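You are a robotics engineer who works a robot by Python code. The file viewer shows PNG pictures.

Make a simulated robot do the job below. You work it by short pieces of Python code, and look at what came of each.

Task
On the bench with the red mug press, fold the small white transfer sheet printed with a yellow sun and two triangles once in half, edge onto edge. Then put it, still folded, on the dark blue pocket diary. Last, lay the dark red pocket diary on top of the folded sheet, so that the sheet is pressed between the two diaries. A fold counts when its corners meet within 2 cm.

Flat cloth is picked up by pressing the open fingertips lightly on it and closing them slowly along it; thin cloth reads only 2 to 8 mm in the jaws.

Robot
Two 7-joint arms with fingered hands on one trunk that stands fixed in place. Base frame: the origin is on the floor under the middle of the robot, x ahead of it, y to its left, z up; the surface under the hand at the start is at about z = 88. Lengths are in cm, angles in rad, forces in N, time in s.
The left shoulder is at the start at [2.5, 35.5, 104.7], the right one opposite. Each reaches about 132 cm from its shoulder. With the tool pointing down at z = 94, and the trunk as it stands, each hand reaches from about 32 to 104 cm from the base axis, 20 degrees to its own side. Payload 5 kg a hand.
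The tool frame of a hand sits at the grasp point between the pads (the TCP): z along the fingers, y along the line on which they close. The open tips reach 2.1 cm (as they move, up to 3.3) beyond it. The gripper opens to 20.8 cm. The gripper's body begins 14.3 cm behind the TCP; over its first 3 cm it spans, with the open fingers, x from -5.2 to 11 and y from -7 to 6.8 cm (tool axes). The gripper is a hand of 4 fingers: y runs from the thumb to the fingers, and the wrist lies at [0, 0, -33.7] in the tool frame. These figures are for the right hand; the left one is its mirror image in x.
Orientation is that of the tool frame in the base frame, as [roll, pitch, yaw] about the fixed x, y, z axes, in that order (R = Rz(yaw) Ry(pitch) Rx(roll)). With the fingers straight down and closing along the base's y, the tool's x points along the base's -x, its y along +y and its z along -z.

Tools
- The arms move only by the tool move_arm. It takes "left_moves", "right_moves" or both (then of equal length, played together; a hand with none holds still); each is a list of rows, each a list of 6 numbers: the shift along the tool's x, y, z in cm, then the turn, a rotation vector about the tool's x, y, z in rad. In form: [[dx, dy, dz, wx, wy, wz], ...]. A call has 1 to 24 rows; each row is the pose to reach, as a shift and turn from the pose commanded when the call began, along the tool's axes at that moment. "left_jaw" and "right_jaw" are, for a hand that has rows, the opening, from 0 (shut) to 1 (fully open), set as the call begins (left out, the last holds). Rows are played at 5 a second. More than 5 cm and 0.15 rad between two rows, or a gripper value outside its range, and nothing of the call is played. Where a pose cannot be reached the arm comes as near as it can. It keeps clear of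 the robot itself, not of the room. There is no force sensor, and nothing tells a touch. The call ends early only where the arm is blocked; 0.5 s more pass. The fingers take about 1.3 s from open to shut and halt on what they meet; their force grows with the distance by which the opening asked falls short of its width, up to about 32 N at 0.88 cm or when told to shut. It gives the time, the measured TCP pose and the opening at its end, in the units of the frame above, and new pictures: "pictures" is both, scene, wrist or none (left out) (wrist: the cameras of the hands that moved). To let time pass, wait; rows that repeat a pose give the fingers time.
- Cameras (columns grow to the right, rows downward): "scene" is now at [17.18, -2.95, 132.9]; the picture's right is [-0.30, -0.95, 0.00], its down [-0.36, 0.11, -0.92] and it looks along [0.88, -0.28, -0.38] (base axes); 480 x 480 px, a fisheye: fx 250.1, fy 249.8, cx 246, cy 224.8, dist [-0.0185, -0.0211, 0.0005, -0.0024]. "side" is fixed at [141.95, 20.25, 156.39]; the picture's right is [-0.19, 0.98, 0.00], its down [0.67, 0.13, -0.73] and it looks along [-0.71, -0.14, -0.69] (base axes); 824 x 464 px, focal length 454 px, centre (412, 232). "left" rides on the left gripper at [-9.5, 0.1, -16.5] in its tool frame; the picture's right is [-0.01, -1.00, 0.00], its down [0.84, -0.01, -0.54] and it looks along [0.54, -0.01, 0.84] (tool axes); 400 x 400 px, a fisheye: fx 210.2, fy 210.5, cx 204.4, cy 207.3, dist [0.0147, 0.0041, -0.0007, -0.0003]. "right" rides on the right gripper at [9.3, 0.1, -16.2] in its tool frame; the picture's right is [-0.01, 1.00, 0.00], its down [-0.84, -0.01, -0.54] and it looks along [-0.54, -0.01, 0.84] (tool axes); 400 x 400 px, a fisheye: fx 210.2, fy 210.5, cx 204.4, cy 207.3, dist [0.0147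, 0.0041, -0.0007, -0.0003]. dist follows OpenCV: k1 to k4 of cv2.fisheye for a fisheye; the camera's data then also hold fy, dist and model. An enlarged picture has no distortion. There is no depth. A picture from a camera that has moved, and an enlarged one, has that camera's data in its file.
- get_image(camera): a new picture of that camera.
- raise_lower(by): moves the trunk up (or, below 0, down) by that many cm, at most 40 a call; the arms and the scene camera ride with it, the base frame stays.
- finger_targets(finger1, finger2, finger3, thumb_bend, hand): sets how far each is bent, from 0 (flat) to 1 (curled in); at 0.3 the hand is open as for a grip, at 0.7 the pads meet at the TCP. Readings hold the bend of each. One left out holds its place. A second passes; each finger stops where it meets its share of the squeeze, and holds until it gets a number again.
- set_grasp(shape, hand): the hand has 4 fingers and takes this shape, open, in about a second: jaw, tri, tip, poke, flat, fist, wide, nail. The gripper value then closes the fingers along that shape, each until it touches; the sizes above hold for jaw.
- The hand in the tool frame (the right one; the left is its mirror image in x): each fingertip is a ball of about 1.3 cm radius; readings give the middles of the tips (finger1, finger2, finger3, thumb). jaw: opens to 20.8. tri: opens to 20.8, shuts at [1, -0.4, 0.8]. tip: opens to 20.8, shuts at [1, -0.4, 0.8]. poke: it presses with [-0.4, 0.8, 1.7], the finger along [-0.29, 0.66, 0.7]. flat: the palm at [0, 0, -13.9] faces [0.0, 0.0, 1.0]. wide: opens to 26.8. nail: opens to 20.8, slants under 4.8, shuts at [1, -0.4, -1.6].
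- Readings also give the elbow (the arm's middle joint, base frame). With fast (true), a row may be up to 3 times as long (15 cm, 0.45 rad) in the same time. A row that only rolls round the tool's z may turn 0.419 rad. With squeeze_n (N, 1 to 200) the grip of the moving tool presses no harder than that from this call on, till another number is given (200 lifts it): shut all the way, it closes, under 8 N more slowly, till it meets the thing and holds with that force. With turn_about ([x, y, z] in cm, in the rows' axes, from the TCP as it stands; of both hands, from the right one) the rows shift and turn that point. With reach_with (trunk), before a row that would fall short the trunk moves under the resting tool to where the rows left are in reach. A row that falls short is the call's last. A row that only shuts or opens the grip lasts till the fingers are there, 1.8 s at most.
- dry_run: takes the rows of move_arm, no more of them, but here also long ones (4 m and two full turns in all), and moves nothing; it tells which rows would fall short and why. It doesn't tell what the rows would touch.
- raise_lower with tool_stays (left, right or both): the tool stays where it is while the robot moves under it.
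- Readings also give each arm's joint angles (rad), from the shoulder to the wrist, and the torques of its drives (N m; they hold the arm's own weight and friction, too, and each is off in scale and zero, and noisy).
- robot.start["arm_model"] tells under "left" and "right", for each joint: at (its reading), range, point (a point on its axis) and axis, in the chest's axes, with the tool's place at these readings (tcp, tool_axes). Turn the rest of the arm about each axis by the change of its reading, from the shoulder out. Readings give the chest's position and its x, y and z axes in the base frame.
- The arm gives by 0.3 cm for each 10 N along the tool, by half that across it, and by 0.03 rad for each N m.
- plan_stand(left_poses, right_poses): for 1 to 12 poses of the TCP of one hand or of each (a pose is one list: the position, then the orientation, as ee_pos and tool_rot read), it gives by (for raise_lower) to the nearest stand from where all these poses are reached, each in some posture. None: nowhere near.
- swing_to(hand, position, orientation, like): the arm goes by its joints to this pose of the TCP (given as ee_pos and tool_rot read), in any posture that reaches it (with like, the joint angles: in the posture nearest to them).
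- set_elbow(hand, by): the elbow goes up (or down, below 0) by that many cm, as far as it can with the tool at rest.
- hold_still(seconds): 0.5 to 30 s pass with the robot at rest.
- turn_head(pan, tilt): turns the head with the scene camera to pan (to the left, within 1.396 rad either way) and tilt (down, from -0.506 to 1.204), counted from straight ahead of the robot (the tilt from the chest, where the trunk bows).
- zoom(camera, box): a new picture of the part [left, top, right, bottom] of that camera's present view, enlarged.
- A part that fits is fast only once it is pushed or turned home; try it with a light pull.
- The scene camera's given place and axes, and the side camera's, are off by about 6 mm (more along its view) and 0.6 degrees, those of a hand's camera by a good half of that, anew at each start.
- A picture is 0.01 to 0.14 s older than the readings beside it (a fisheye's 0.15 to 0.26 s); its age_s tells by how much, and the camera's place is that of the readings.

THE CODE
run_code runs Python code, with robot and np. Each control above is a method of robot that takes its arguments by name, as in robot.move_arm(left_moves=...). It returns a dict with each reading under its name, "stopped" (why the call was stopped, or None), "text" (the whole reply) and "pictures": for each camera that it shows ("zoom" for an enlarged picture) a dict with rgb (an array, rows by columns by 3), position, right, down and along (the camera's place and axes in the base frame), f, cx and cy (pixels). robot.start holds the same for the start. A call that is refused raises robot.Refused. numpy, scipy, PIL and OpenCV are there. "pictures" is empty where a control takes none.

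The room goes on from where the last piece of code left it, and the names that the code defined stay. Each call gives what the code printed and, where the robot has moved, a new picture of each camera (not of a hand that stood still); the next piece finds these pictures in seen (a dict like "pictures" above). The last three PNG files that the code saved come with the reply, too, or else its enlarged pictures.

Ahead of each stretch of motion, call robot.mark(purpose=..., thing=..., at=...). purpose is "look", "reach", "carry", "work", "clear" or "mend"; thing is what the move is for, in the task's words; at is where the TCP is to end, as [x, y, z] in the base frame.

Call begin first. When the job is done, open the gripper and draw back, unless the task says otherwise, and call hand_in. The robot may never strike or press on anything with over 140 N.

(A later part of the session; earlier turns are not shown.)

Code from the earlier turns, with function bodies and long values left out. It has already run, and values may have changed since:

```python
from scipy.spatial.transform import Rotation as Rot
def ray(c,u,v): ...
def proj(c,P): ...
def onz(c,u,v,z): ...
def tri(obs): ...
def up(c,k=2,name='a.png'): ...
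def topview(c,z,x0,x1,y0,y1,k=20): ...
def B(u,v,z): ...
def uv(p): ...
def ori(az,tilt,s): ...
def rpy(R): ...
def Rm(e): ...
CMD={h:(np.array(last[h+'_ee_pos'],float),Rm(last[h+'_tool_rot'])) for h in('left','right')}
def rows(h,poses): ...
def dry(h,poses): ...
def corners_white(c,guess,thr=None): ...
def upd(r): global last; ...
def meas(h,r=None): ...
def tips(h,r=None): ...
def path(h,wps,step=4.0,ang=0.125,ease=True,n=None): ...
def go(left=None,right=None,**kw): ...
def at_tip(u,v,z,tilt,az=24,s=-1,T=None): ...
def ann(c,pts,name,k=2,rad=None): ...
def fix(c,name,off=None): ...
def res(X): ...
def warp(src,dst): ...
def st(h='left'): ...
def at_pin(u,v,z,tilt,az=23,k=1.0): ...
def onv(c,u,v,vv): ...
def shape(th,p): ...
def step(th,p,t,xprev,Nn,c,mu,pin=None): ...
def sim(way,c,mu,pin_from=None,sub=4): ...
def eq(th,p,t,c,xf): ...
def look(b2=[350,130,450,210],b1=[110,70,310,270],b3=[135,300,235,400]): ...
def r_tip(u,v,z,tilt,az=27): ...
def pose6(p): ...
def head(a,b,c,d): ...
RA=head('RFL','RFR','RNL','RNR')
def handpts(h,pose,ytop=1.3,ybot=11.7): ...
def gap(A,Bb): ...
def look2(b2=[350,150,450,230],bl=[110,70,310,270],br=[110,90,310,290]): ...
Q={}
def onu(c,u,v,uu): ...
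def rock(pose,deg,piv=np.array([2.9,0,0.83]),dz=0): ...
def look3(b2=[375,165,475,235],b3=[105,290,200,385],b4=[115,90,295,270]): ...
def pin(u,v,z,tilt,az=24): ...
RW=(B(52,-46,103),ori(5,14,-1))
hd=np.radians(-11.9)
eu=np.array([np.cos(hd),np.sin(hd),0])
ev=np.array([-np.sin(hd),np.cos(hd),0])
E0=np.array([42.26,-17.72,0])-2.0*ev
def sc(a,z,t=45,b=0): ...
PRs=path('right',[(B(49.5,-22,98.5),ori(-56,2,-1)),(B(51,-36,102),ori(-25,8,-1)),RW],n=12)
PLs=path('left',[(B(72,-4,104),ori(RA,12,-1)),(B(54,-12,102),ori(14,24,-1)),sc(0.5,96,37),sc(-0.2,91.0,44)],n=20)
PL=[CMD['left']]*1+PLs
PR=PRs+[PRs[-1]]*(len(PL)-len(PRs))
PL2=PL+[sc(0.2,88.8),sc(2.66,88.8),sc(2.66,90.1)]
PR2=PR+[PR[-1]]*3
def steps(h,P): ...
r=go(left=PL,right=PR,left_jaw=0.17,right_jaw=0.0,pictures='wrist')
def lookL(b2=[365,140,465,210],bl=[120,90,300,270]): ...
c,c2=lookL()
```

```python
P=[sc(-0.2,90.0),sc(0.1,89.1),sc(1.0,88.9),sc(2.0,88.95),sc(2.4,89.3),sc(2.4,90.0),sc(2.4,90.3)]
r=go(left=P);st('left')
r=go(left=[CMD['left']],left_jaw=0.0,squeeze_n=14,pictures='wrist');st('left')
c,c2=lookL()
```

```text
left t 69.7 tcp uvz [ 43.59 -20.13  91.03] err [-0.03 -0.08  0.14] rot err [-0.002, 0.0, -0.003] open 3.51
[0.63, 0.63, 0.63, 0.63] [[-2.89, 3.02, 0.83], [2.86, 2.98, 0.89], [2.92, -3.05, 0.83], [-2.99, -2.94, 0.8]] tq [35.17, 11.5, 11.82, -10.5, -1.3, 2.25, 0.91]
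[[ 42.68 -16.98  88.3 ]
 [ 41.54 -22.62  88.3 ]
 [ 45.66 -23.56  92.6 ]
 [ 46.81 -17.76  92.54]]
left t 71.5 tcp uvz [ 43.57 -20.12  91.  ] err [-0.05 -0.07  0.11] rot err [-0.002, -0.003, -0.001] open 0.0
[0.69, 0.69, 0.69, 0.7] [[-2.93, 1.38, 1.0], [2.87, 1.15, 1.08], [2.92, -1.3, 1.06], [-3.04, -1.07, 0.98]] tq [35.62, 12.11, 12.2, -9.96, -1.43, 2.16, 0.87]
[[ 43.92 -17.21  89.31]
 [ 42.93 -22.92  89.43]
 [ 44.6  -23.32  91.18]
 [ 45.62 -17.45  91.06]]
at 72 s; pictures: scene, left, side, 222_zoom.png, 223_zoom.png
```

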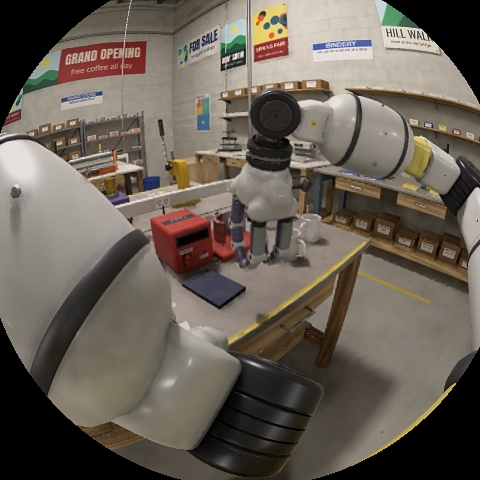

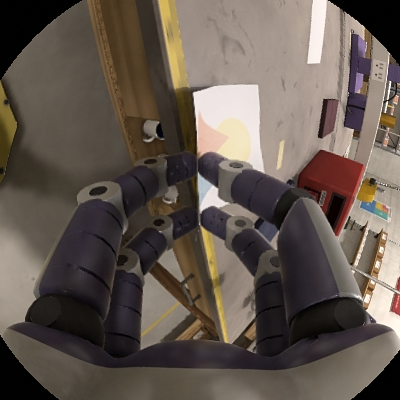

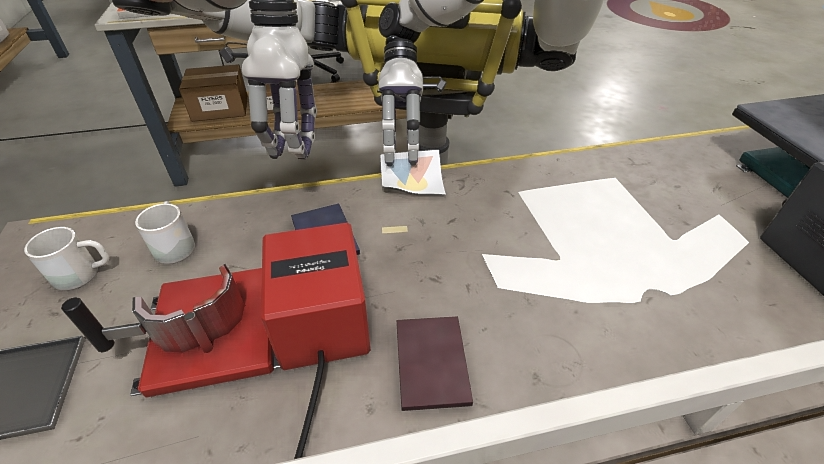

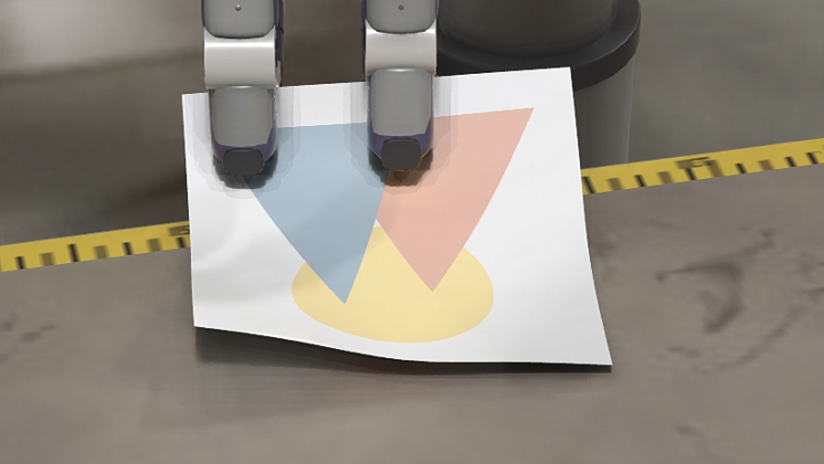

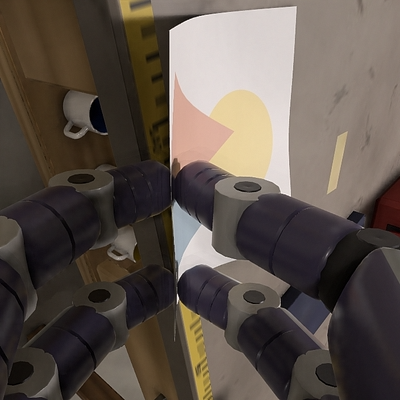

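```python
pL,RL=meas('left')
for k,o in dict(NR=[(c,182,95),(c2,176,313)],NL=[(c,570,67),(c2,169,29)],FL=[(c,613,365),(c2,297,6)],pinkL=[(c,534,107),(c2,175,73)]).items():
    p,e=tri(o);Q[k]=uv(p);print(k,uv(p),e,'tool',RL.T@(p-pL))
o,d=ray(c,182,95);o=RL.T@(o-pL);d=RL.T@d
for y in(0.3,0,-0.3):print('NR tool',o+d*(y-o[1])/d[1])
for z in(89,90,91):print('FR',uv(onz(c,194,326,z)))
```

```text
NR [ 42.41 -24.76  91.35] [0.82, 0.82] tool [ 4.78 -0.12 -0.36]
NL [ 43.95 -10.47  92.18] [0.1, 0.1] tool [-9.52  0.3  -2.01]
FL [ 57.51 -12.39  88.56] [0.11, 0.11] tool [-10.46  -6.78  10.22]
pinkL [ 44.87 -12.14  91.2 ] [0.07, 0.07] tool [-8.08  0.12 -0.44]
NR tool [ 5.44  0.3  -0.99]
NR tool [ 5.42  0.   -0.93]
NR tool [ 5.41 -0.3  -0.87]
FR [ 52.54 -26.83  89.  ]
FR [ 53.81 -27.01  90.  ]
FR [ 55.08 -27.19  91.  ]
at 72 s; pictures: none, as the robot has not moved
```

```python
PIN=np.array([-2.05,0,1.0])
def at_pin(u,v,z,tilt,az=24,k=1.0):
    R=ori(az,tilt,-1)@Rot.from_euler('y',3.5*k,degrees=True).as_matrix()
    return (B(u,v,z)-R@PIN,R)
print(uv(CMD['left'][0]+CMD['left'][1]@PIN))
robot.mark(purpose='work',thing='fold the small white transfer sheet',at=[float(x) for x in at_pin(49.2,-19.4,90.7,-44)[0]])
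P=path('left',[at_pin(43.4,-18.7,91.6,35,17,0.4),at_pin(42.0,-19.3,93.0,17,23,0.8),at_pin(41.9,-19.4,93.9,-5,25)],step=1.5,ang=0.11)
print(len(P),dry('left',P)['text'].split('\n')[0])
r=go(left=P,pictures='wrist');st()
c,c2,c3=look(b2=[360,130,460,210],b1=[110,50,310,250],b3=[125,315,225,415])
```

```text
[ 44.74 -18.19  90.18]
11 every row is in reach
left t 74.9 tcp uvz [ 41.86 -21.39  95.12] err [-0.17 -0.    0.1 ] rot err [-0.002, -0.001, -0.006] open 0.0
[0.7, 0.7, 0.7, 0.7] [[-2.91, 1.22, 0.86], [2.87, 1.06, 0.96], [2.96, -1.17, 1.13], [-2.92, -1.03, 0.91]] tq [49.75, 0.52, 22.04, -9.01, 1.27, -1.11, 0.94]
[[ 40.52 -18.55  94.19]
 [ 40.77 -24.32  94.44]
 [ 42.98 -24.4   94.08]
 [ 42.76 -18.52  93.94]]
at 75 s; pictures: scene, left, side, 227_zoom.png, 228_zoom.png, 229_zoom.png
```

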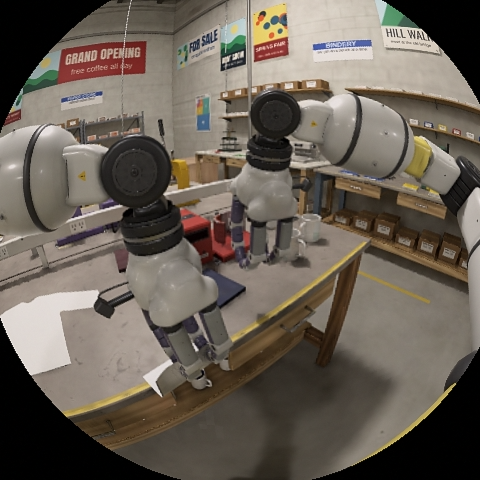

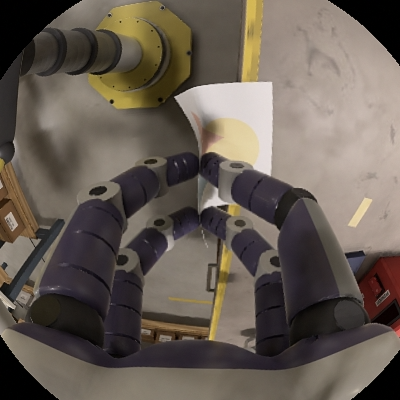

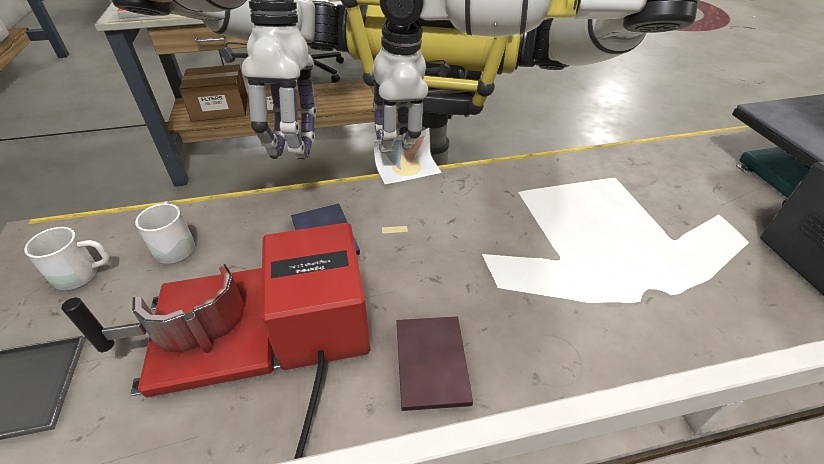

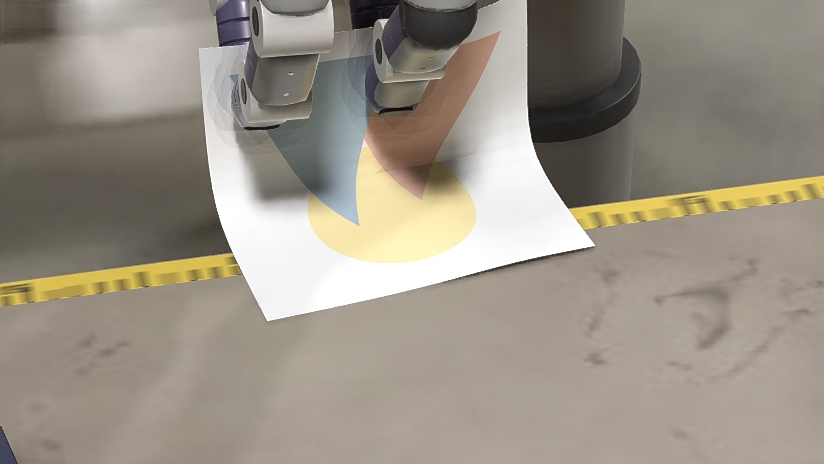

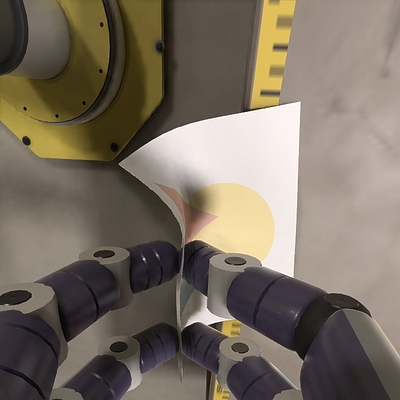

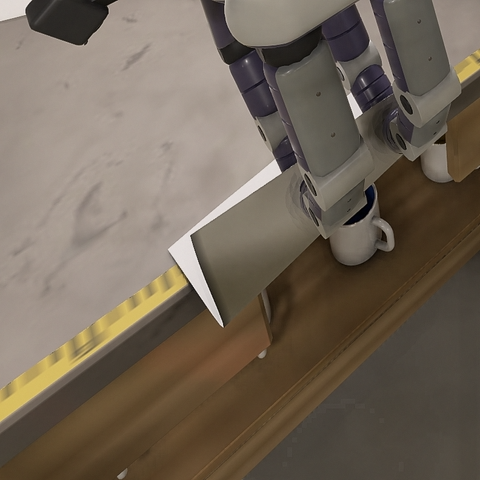

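```python
pL,RL=meas('left')
for k,o in dict(NL=[(c2,118,164),(c3,190,235)],FL=[(c,595,245),(c2,301,101),(c3,167,249)],kinkL=[(c,531,152),(c2,180,126),(c3,222,326)]).items():
    p,e=tri(o);Q[k]=uv(p);print(k,uv(p),e,'tool',RL.T@(p-pL))
print('FR',uv(onz(c,268,321,88.2)),'NR',uv(onv(c,198,48,-26.9)),'right bend',uv(onv(c,216,205,-26.7)))
print(np.linalg.norm(Q['NL']-Q['kinkL']),np.linalg.norm(Q['FL']-Q['kinkL']))
```

```text
NL [ 39.9  -12.1   99.17] [0.43, 0.43] tool [-9.05  2.2  -4.45]
FL [ 48.16 -10.72  88.27] [0.12, 0.23, 0.12] tool [-10.97  -6.99   5.58]
kinkL [ 41.19 -11.97  88.75] [0.03, 0.06, 0.03] tool [-9.81  0.01  5.79]
FR [ 50.19 -25.7   88.2 ] NR [ 42.25 -26.9   96.83] right bend [ 43.3  -26.7   89.55]
10.497816296501652 7.102416223592879
at 75 s; pictures: none, as the robot has not moved
```

```python
P=path('left',[at_pin(43.4,-19.3,93.8,-20,26.5),at_pin(45.1,-19.2,93.2,-37,28),at_pin(47.0,-19.1,92.2,-52,28.5)],step=1.5,ang=0.11)
print(len(P),dry('left',P)['text'].split('\n')[0])
r=go(left=P,pictures='wrist');st()
c,c2,c3=look(b2=[360,135,460,215],b1=[110,50,310,250],b3=[125,305,225,405])
```

```text
10 every row is in reach
left t 82.1 tcp uvz [ 47.81 -20.98  93.09] err [-0.23  0.03  0.2 ] rot err [-0.003, 0.002, 0.001] open 0.0
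[0.7, 0.7, 0.7, 0.7] [[-2.91, 1.22, 0.86], [2.94, 1.01, 0.97], [2.96, -1.17, 1.13], [-2.92, -1.03, 0.91]] tq [62.18, -5.73, 26.43, 0.99, 4.68, -1.04, 0.92]
[[ 46.02 -18.26  93.41]
 [ 46.81 -24.06  93.41]
 [ 48.02 -24.    91.59]
 [ 47.36 -18.15  91.61]]
at 83 s; pictures: scene, left, side, 233_zoom.png, 234_zoom.png, 235_zoom.png
```

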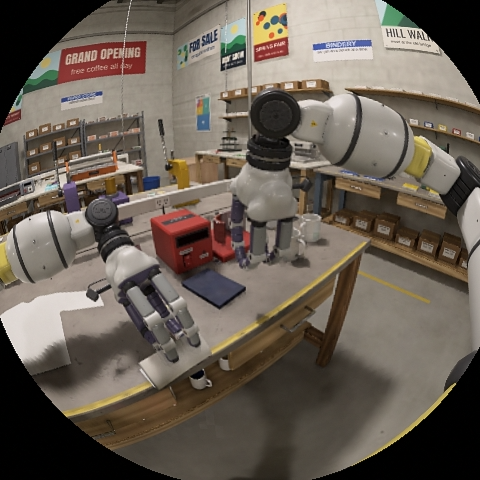

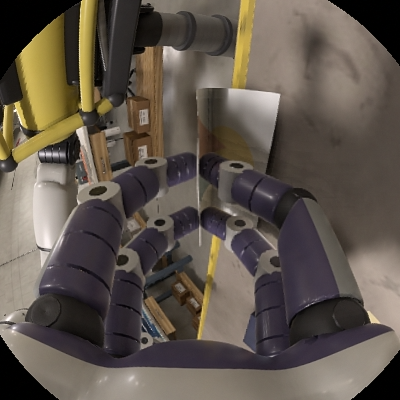

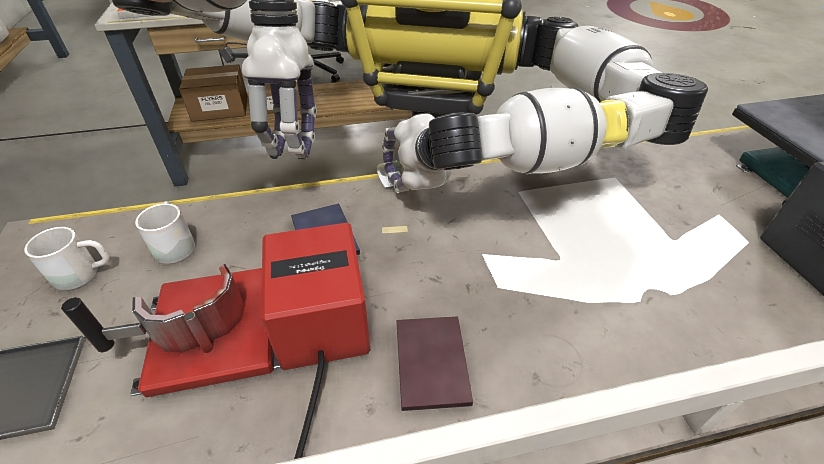

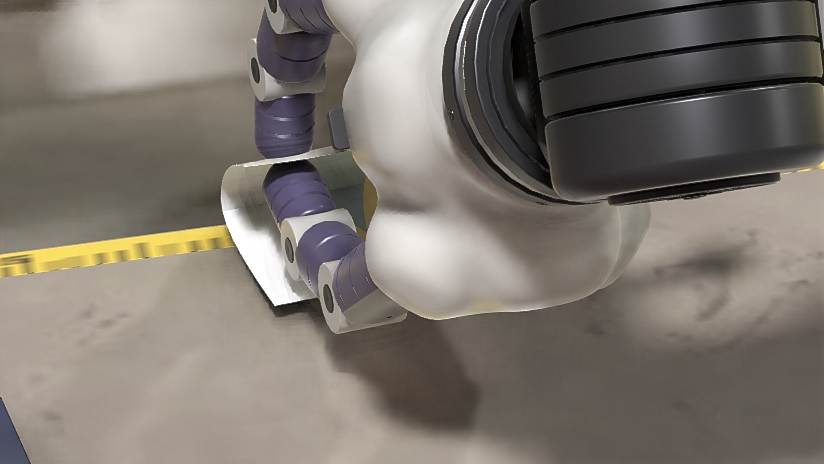

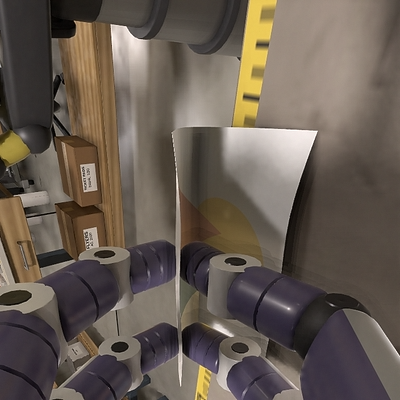

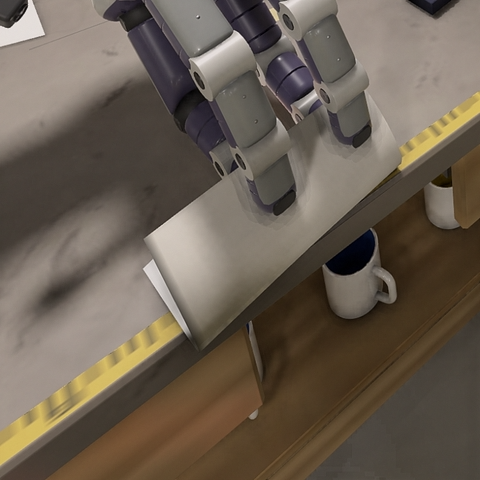

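```python
pL,RL=meas('left')
for k,o in dict(NL=[(c2,172,133),(c3,144,239)],FL=[(c2,318,131),(c3,142,267)],NR=[(c,245,163),(c2,180,386),(c3,366,92)]).items():
    p,e=tri(o);Q[k]=uv(p);print(k,uv(p),e,'tool',RL.T@(p-pL))
for z in(88.2,88.8):print('FR',uv(onz(c,275,306,z)))
# left edge profile: match scene points to the hand camera's edge polyline
def match(ca,pa,cb,poly):
    poly=np.array(poly,float);best=None
    for a,b in zip(poly,poly[1:]):
        for s in np.linspace(0,1,25):
            q=a+(b-a)*s;p,e=tri([(ca,*pa),(cb,*q)])
            if best is None or e[0]<best[1]: best=(uv(p),e[0])
    return best
print('right edge',[uv(onv(c,*p,-26.5)) for p in[(275,306),(255,278),(240,250),(228,225),(222,205),(221,188),(226,172),(235,165),(245,163)]])
a=robot.zoom(camera='scene',box=[132,350,177,395]);c3z=fix(a['pictures']['zoom'],'scene')
a=robot.zoom(camera='left',box=[185,70,295,180]);c2z=fix(a['pictures']['zoom'],'left')
a=robot.zoom(camera='right',box=[225,245,295,315]);c4z=fix(a['pictures']['zoom'],'right')
```

```text
NL [ 47.6  -11.43  93.78] [0.03, 0.03] tool [-9.47  0.22 -1.44]
FL [ 50.79 -11.05  87.85] [0.06, 0.06] tool [-9.67 -6.43 -0.36]
NR [ 48.86 -26.42  93.58] [0.39, 0.58, 0.47] tool [ 5.55 -0.   -0.44]
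FR [ 51.2  -25.58  88.2 ]
FR [ 51.96 -25.7   88.8 ]
right edge [array([ 57.2 , -26.5 ,  92.91]), array([ 52.15, -26.5 ,  90.53]), array([ 48.14, -26.5 ,  89.03]), array([ 44.77, -26.5 ,  87.94]), array([ 43.17, -26.5 ,  87.89]), array([ 43.19, -26.5 ,  88.81]), array([ 45.17, -26.5 ,  91.01]), array([ 48.11, -26.5 ,  93.37]), array([ 51.07, -26.5 ,  95.47])]
at 83 s; pictures: 237_zoom.png, 238_zoom.png, 239_zoom.png
```

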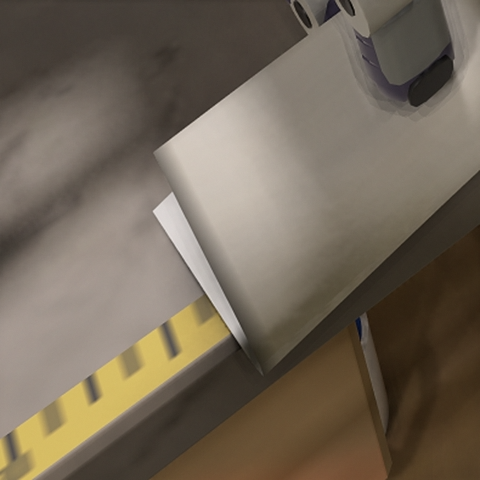

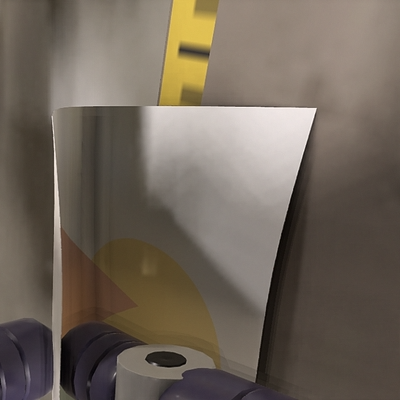

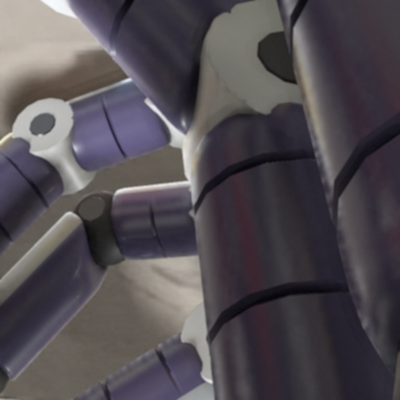

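```python
robot.mark(purpose='work',thing='fold the transfer sheet edge onto edge and press the fold',at=[float(x) for x in r_tip(45.5,-17.7,89.3,41,25)[0]])
PLs=path('left',[at_pin(48.2,-18.7,91.4,-48,29.5,0.5),at_pin(49.2,-18.5,90.6,-42,30.3,0)],n=7)
PR=path('right',[(B(46,-34,101.5),ori(15,27,-1)),r_tip(43.5,-21,97,38,24),r_tip(44.6,-17.7,92.6,41,25)],n=14)
PL=PLs+[PLs[-1]]*(len(PR)-len(PLs))
print([round(gap(handpts('left',a,1.3,1.3),handpts('right',b)),1) for a,b in zip(PL,PR)],steps('right',PR))
t=robot.dry_run(left_moves=rows('left',PL),right_moves=rows('right',PR))['text'];print(t.split('\n')[0])
if t.startswith('every'):
    r=upd(robot.finger_targets(finger1=0.3,finger2=0.3,hand='right'))
    r=go(left=PL,right=PR,pictures='wrist');st('left');st('right');print(r['right_joint angles'])
    c,c2,c4=look2(b2=[360,135,460,215],bl=[110,50,310,250],br=[110,70,310,270])
```

```text
[13.5, 12.7, 11.9, 9.7, 7.3, 5.1, 3.3, 2.3, 2.8, 3.1, 2.3, 1.6, 1.7, 1.7] (np.float64(3.01), 0.057)
every row is in reach
left t 87.4 tcp uvz [ 50.03 -20.49  91.45] err [-0.06 -0.03  0.11] rot err [0.002, 0.001, 0.002] open 0.0
right t 87.4 tcp uvz [ 43.16 -17.75  92.2 ] err [ 0.07 -0.02 -0.15] rot err [-0.001, -0.005, 0.001] open 8.37
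[0.7, 0.7, 0.7, 0.7] [[-2.91, 1.22, 0.86], [2.93, 0.97, 0.93], [2.96, -1.17, 1.13], [-2.92, -1.03, 0.91]] tq [61.9, -4.91, 26.1, -1.11, 4.38, -0.98, 0.87]
[[ 48.23 -17.77  91.63]
 [ 49.02 -23.55  91.4 ]
 [ 50.47 -23.42  89.82]
 [ 49.86 -17.57  90.09]]
[0.3, 0.3, 0.84, 0.79] [[2.97, 11.61, 0.84], [-2.91, 11.76, 0.82], [-2.9, 3.06, -1.49], [2.9, 1.92, -0.8]] tq [40.3, 5.06, 18.82, -9.55, -3.15, 0.56, -0.23]
[[ 35.04 -20.9   83.93]
 [ 34.8  -15.02  83.82]
 [ 39.82 -14.92  91.3 ]
 [ 41.25 -20.69  91.54]]
[2.091, 0.358, -1.58, 2.485, -1.868, 1.415, 1.787]
at 88 s; pictures: scene, right, left, side, 243_zoom.png, 244_zoom.png, 245_zoom.png
```

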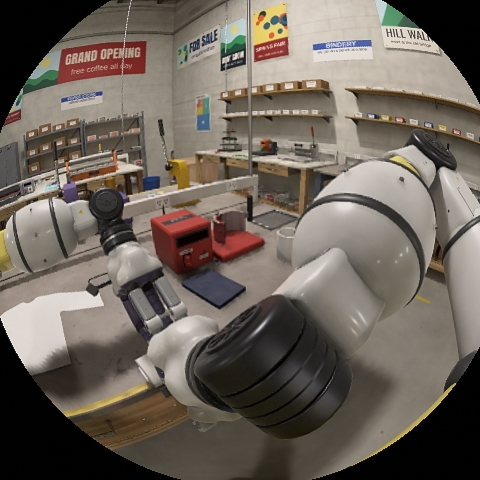

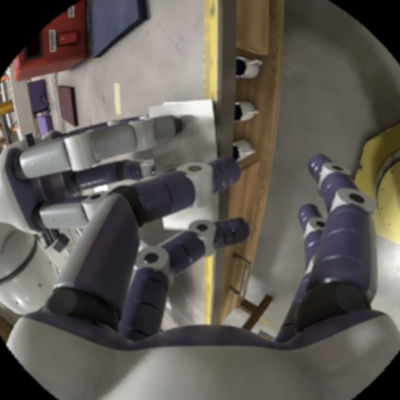

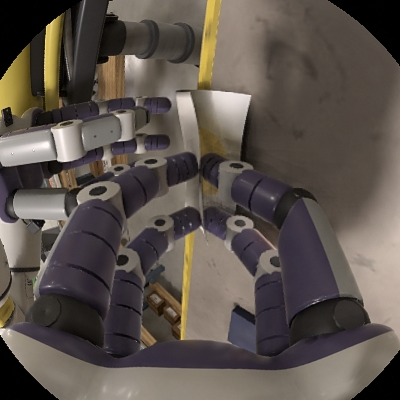

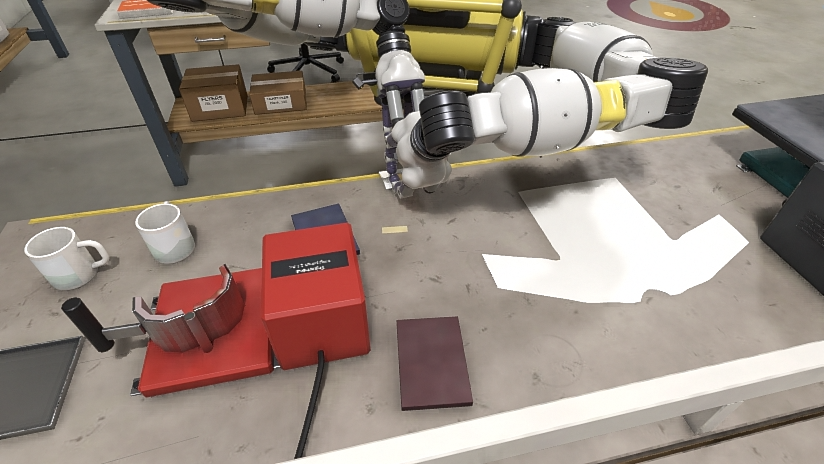

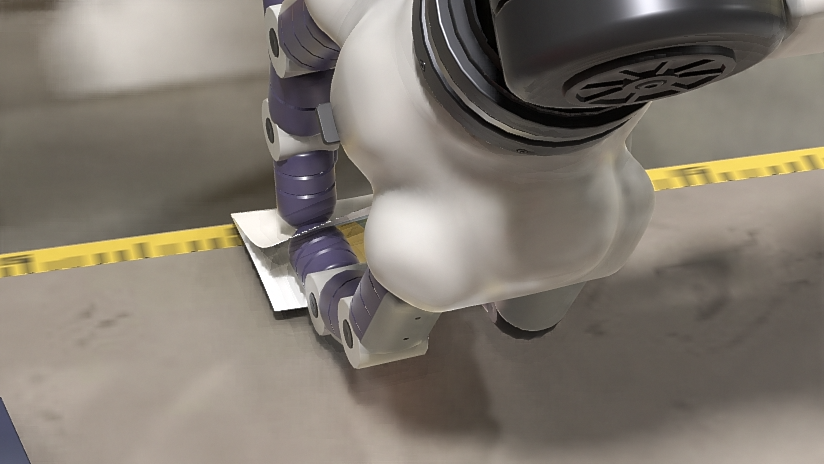

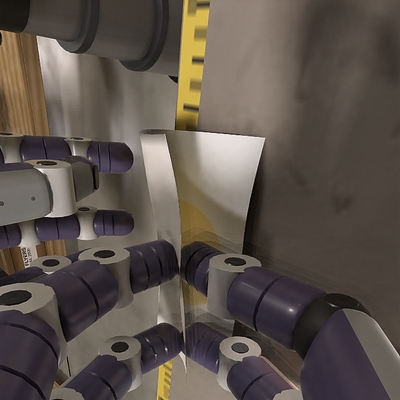

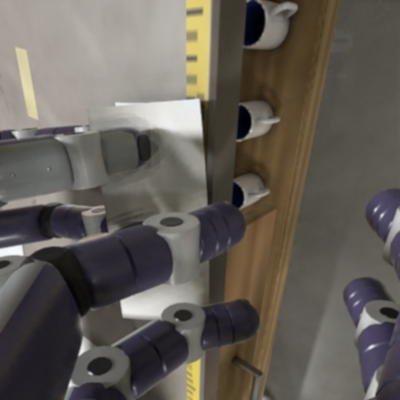

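```python
r=upd(robot.finger_targets(finger3=0.7,thumb_bend=0.7,hand='right'));st('right')
for k,o in dict(FR=[(c4,115,103),(c,274,311)],NR=[(c4,88,108),(c,260,248)],foldR=[(c4,201,99),(c,231,213)],FL=[(c2,266,138)],foldL=[(c2,141,131),(c4,208,306)]).items():
    if len(o)>1:
        p,e=tri(o);Q[k]=uv(p);print(k,uv(p),e)
print('FL',uv(onz(c2,266,138,88.1)))
c3z=fix(robot.zoom(camera='scene',box=[128,345,178,395])['pictures']['zoom'],'scene')
c2z=fix(robot.zoom(camera='left',box=[165,75,265,175])['pictures']['zoom'],'left')
c4z=fix(robot.zoom(camera='right',box=[140,90,280,230])['pictures']['zoom'],'right')
```

```text
[0.3, 0.3, 0.71, 0.7] [[2.97, 11.61, 0.84], [-2.91, 11.76, 0.82], [-2.99, -1.08, 0.86], [2.88, -1.34, 0.81]] tq [40.23, 4.25, 18.85, -9.91, -3.25, 0.64, -0.35]
[[ 35.02 -20.94  83.97]
 [ 34.77 -15.06  83.88]
 [ 44.47 -14.76  92.29]
 [ 44.76 -20.63  92.5 ]]
FR [ 52.53 -25.69  89.01] [0.15, 0.15]
NR [ 51.74 -25.83  91.75] [0.35, 0.35]
foldR [ 45.08 -26.27  88.79] [0.11, 0.11]
foldL [ 43.71 -11.98  89.02] [0.26, 0.26]
FL [ 51.61 -10.96  88.1 ]
at 94 s; pictures: scene, right, side, 248_zoom.png, 249_zoom.png, 250_zoom.png
```

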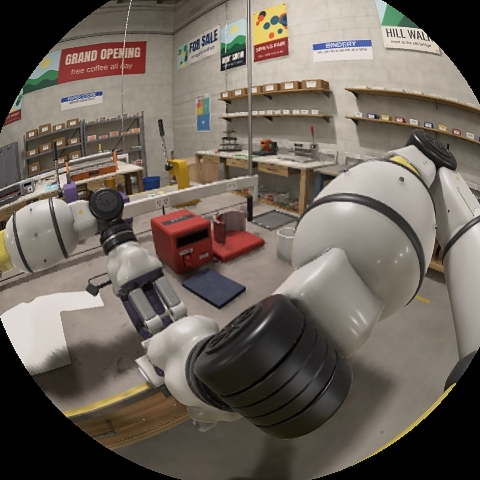

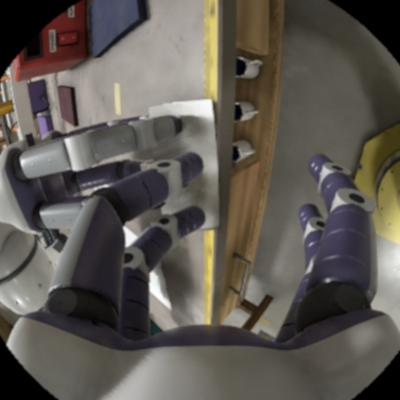

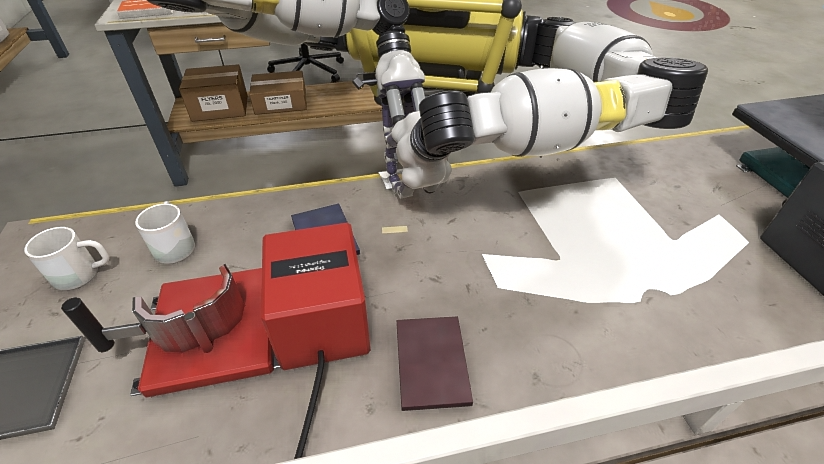

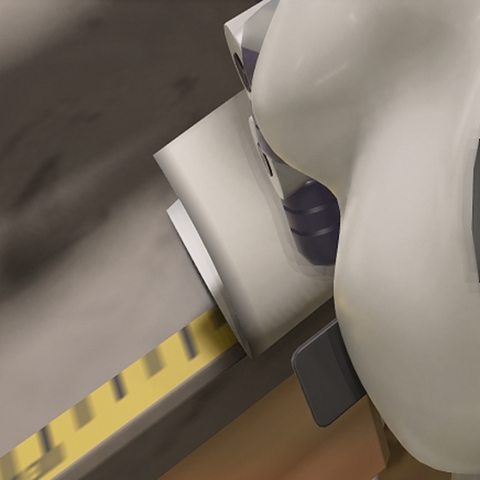

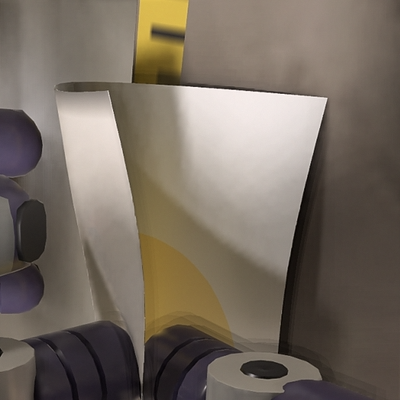

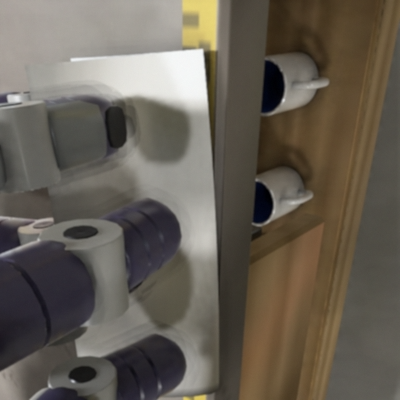

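```python
P=path('right',[r_tip(45.3,-17.7,91.0,40.5,27.5),r_tip(45.6,-17.7,89.25,40,28)],n=6)
print([round(gap(handpts('left',CMD['left'],1.3,1.3),handpts('right',b)),1) for b in P],dry('right',P)['text'].split('\n')[0])
r=go(right=P,pictures='wrist');st('right');st('left')
c,c2,c4=look2(b2=[360,135,460,215],bl=[110,50,310,250],br=[110,70,310,270])
```

```text
[1.6, 1.3, 1.1, 0.9, 0.9, 0.8] every row is in reach
right t 99.7 tcp uvz [ 44.16 -17.85  89.44] err [ 0.06 -0.05  0.41] rot err [0.005, -0.012, 0.001] open 11.51
[0.3, 0.3, 0.69, 0.69] [[2.97, 11.61, 0.84], [-2.91, 11.76, 0.82], [-2.91, -1.5, 0.87], [2.89, -1.42, 0.77]] tq [34.54, 2.94, 12.17, -6.48, -0.62, -0.22, -0.36]
[[ 36.14 -21.41  81.23]
 [ 35.6  -15.55  81.14]
 [ 45.65 -14.83  89.76]
 [ 45.93 -20.62  89.79]]
[0.7, 0.7, 0.7, 0.7] [[-2.91, 1.22, 0.86], [2.93, 0.97, 0.93], [2.96, -1.17, 1.13], [-2.92, -1.0, 0.91]] tq [65.2, -5.93, 30.48, -0.34, 6.71, -0.94, 1.01]
[[ 48.11 -17.72  91.3 ]
 [ 48.9  -23.51  91.12]
 [ 50.36 -23.39  89.55]
 [ 49.72 -17.54  89.78]]
at 100 s; pictures: scene, right, side, 254_zoom.png, 255_zoom.png, 256_zoom.png
```

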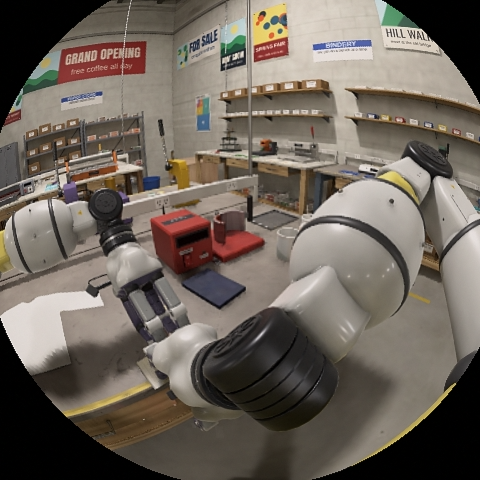

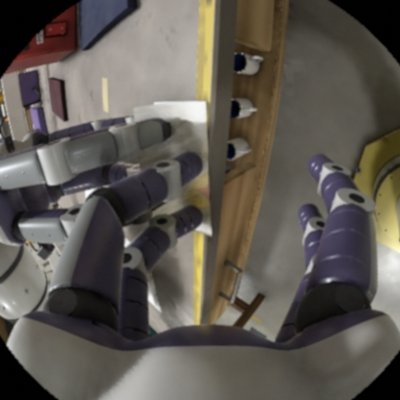

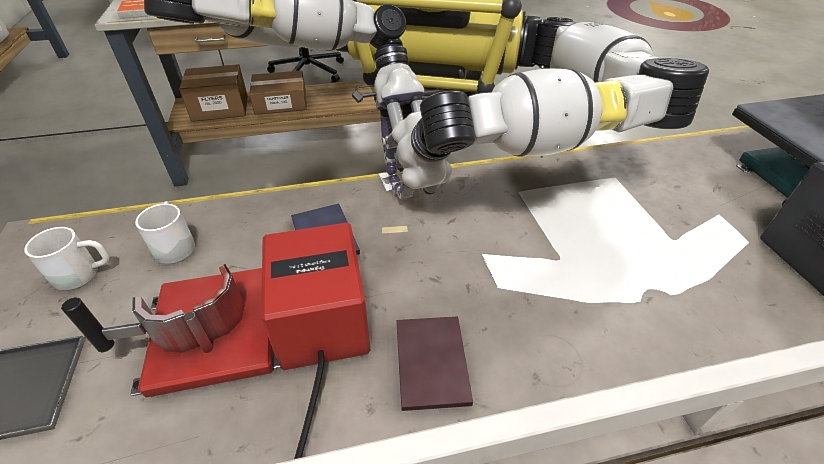

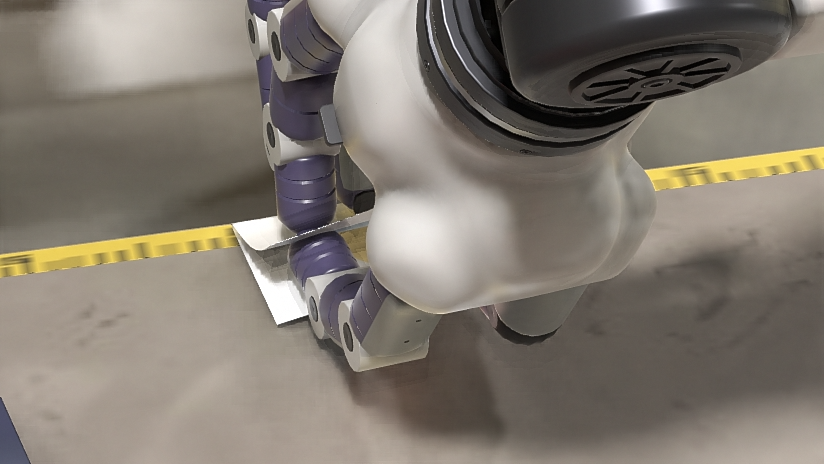

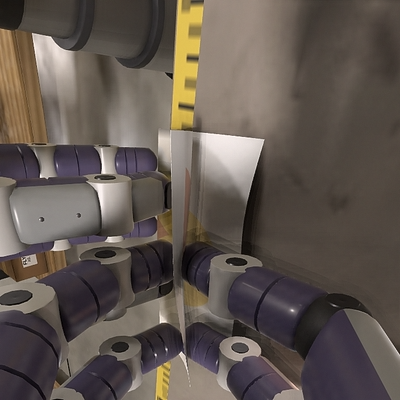

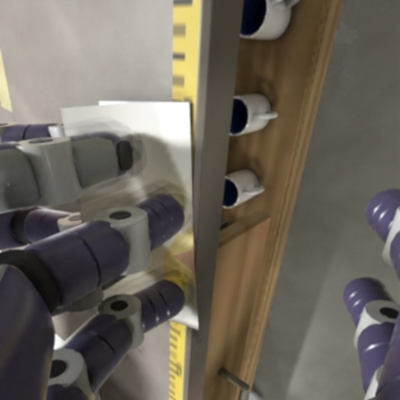

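```python
p0,R0=CMD['left']
P=[(p0+B(*d),R0) for d in [(0,0,0.25),(0.1,0,0.45),(0.7,0.05,0.7),(1.6,0.15,1.1),(2.6,0.25,1.7),(3.5,0.35,2.5),(4.0,0.4,3.2)]]
robot.mark(purpose='clear',thing='top edge of the folded transfer sheet',at=[float(x) for x in P[-1][0]])
r=go(left=P,left_jaw=0.045,pictures='wrist');st('left');st('right')
c,c2,c4=look2(b2=[360,135,460,215],bl=[110,50,310,250],br=[110,70,310,270])
```

```text
left t 101.9 tcp uvz [ 53.96 -20.06  94.59] err [-0.13  0.    0.05] rot err [-0.001, 0.001, 0.002] open 0.83
[0.68, 0.68, 0.69, 0.69] [[-2.86, 1.69, 0.77], [2.95, 1.72, 0.85], [2.87, -1.75, 0.78], [-2.9, -1.69, 0.94]] tq [64.24, -4.56, 25.19, -1.95, 4.21, -0.68, 1.14]
[[ 51.88 -17.42  95.15]
 [ 52.45 -23.2   95.11]
 [ 55.05 -22.83  92.84]
 [ 54.25 -17.11  92.76]]
[0.3, 0.3, 0.69, 0.7] [[2.97, 11.61, 0.84], [-2.91, 11.76, 0.82], [-2.86, -1.48, 0.87], [2.92, -1.38, 0.9]] tq [39.6, 3.66, 17.81, -6.28, -1.97, 0.17, -0.36]
[[ 36.14 -21.4   80.88]
 [ 35.59 -15.55  80.8 ]
 [ 45.71 -14.87  89.31]
 [ 46.07 -20.64  89.22]]
at 102 s; pictures: scene, right, left, side, 259_zoom.png, 260_zoom.png, 261_zoom.png
```

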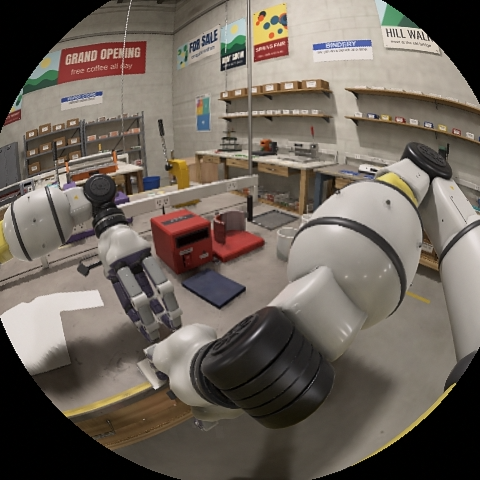

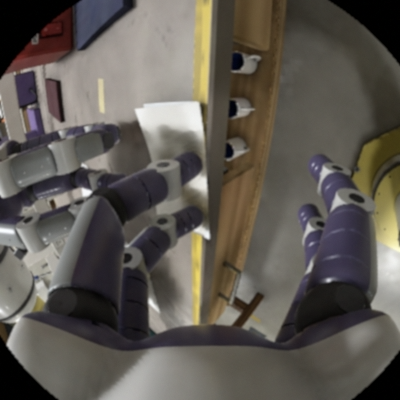

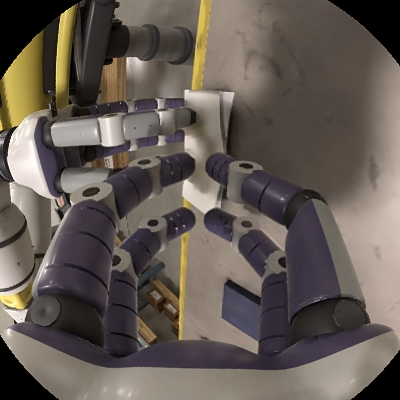

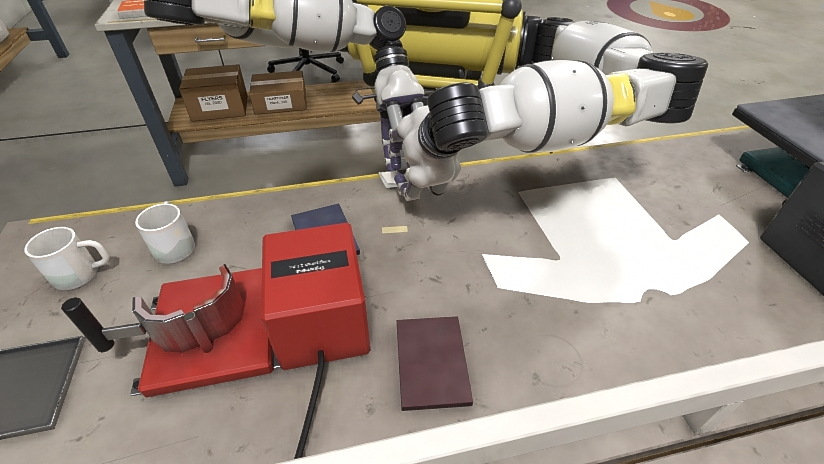

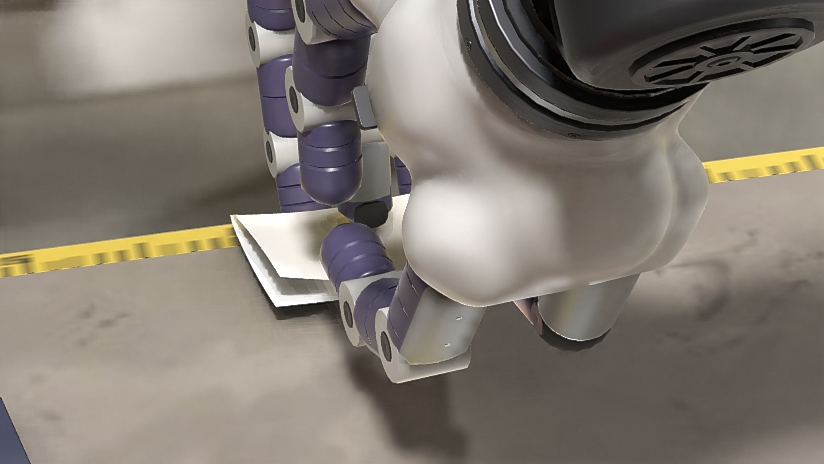

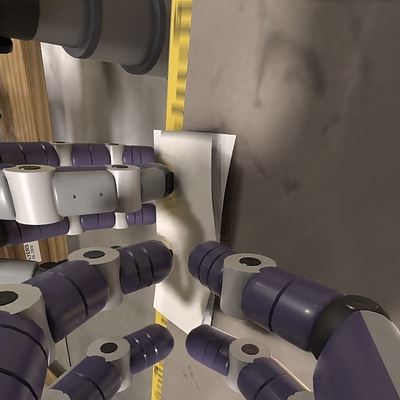

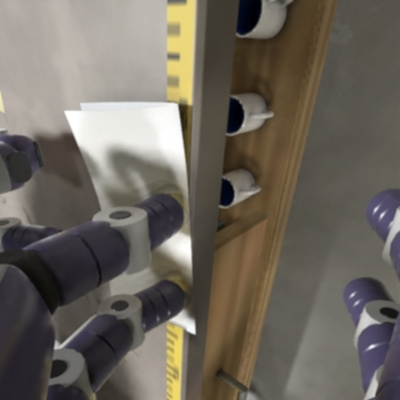

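```python
c3=fix(robot.zoom(camera='scene',box=[128,345,178,395])['pictures']['zoom'],'scene')
for k,o in dict(FR=[(c4,80,103),(c,274,307)],NR=[(c4,65,111),(c,280,277),(c2,211,343)],foldR=[(c4,177,103),(c,230,215)],foldL=[(c2,152,130),(c4,196,334)]).items():
    p,e=tri(o);Q[k]=uv(p);print(k,uv(p),e)
print('FL',uv(onz(c2,236,135,88.2)),'NL',[uv(onz(c2,212,132,z)) for z in(88.5,89,89.5,90)])
```

```text
FR [ 52.7  -25.75  89.36] [0.11, 0.11]
NR [ 53.25 -25.39  90.37] [0.26, 0.72, 0.68]
foldR [ 45.41 -26.42  88.93] [0.05, 0.05]
foldL [ 43.92 -11.58  88.06] [0.01, 0.01]
FL [ 51.61 -10.82  88.2 ] NL [array([ 49.95, -10.89,  88.5 ]), array([ 50.33, -10.83,  89.  ]), array([ 50.71, -10.78,  89.5 ]), array([ 51.1 , -10.72,  90.  ])]
at 102 s; pictures: 263_zoom.png
```

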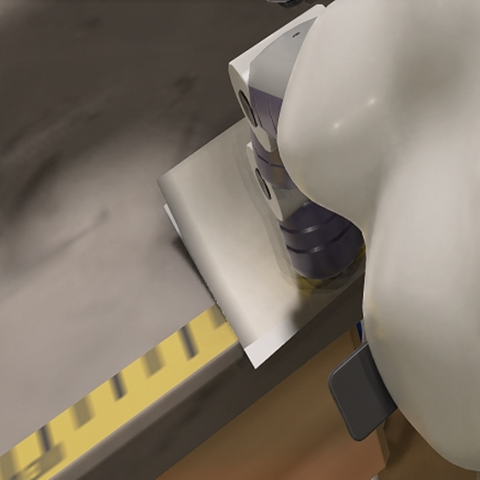

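```python
for k,o in dict(NL=[(c2,212,132),(c3,157,179)],FL=[(c2,236,135),(c3,163,206)],foldL=[(c2,152,130),(c3,255,369)]).items():
    p,e=tri(o);Q[k]=uv(p);print(k,uv(p),e)
d=Q['foldL']-Q['foldR'];print('fold heading',np.degrees(np.arctan2(-d[0],d[1])),(Q['foldL']+Q['foldR'])/2)
```

```text
NL [ 51.01 -10.87  89.89] [0.14, 0.14]
FL [ 51.46 -10.89  87.98] [0.05, 0.05]
foldL [ 44.   -11.63  88.13] [0.05, 0.05]
fold heading 5.4681268565232 [ 44.7  -19.03  88.53]
at 102 s; pictures: none, as the robot has not moved
```

```python
hd=np.radians(5.5);fu=np.array([np.cos(hd),np.sin(hd),0]);fv=np.array([-np.sin(hd),np.cos(hd),0]);F0=np.array([44.7,-19.03,0])
def l_in(cc,lat,z,tilt=-42):
    q=F0+cc*fu+lat*fv;return at_tip(q[0]+0.1,q[1],z,tilt,29.5,-1,np.array([0,-1.15,0.9]))
def r_on(cc,lat,z,tilt=40):
    q=F0+cc*fu+lat*fv;return r_tip(q[0]-0.2,q[1],z,tilt,28.7)
robot.mark(purpose='work',thing='hold the open edge of the folded transfer sheet down',at=[float(x) for x in l_in(6.7,-2.0,89.6)[0]])
P=path('left',[l_in(7.2,-1.9,92.3),l_in(6.75,-2.0,89.6)],n=7)
print([round(gap(handpts('left',a,1.3,1.3),handpts('right',CMD['right'])),1) for a in P],dry('left',P)['text'].split('\n')[0])
print('gap after the step',round(gap(handpts('left',P[-1],1.3,1.3),handpts('right',r_on(2.9,0.9,89.4))),2),round(gap(handpts('left',P[-1],1.3,1.3),handpts('right',r_on(2.9,0.9,90.4))),2))
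r=go(left=P,left_jaw=0.0,pictures='wrist');st('left');st('right')
c,c2,c4=look2(b2=[360,135,460,215],bl=[110,50,310,250],br=[110,70,310,270])
```

```text
[4.0, 3.2, 2.5, 2.2, 2.0, 1.9, 1.9] every row is in reach
gap after the step 0.83 0.81
left t 103.8 tcp uvz [ 51.3  -20.35  91.14] err [-0.16  0.04  0.1 ] rot err [0.002, 0.002, -0.003] open 0.0
[0.7, 0.71, 0.71, 0.7] [[-2.94, 1.03, 0.86], [2.95, 1.05, 0.82], [2.94, -0.99, 0.84], [-2.9, -0.89, 0.79]] tq [62.95, -3.71, 25.43, -0.63, 4.17, -0.78, 0.96]
[[ 49.69 -17.55  91.2 ]
 [ 50.25 -23.41  91.23]
 [ 51.74 -23.26  89.84]
 [ 51.16 -17.45  89.97]]
[0.3, 0.3, 0.69, 0.7] [[2.97, 11.61, 0.84], [-2.91, 11.76, 0.82], [-2.86, -1.48, 0.87], [2.92, -1.38, 0.9]] tq [38.75, 3.26, 17.41, -7.19, -2.22, 0.15, -0.41]
[[ 36.14 -21.39  80.88]
 [ 35.59 -15.54  80.81]
 [ 45.71 -14.87  89.31]
 [ 46.07 -20.64  89.22]]
at 104 s; pictures: scene, left, side, 266_zoom.png, 267_zoom.png, 268_zoom.png
```

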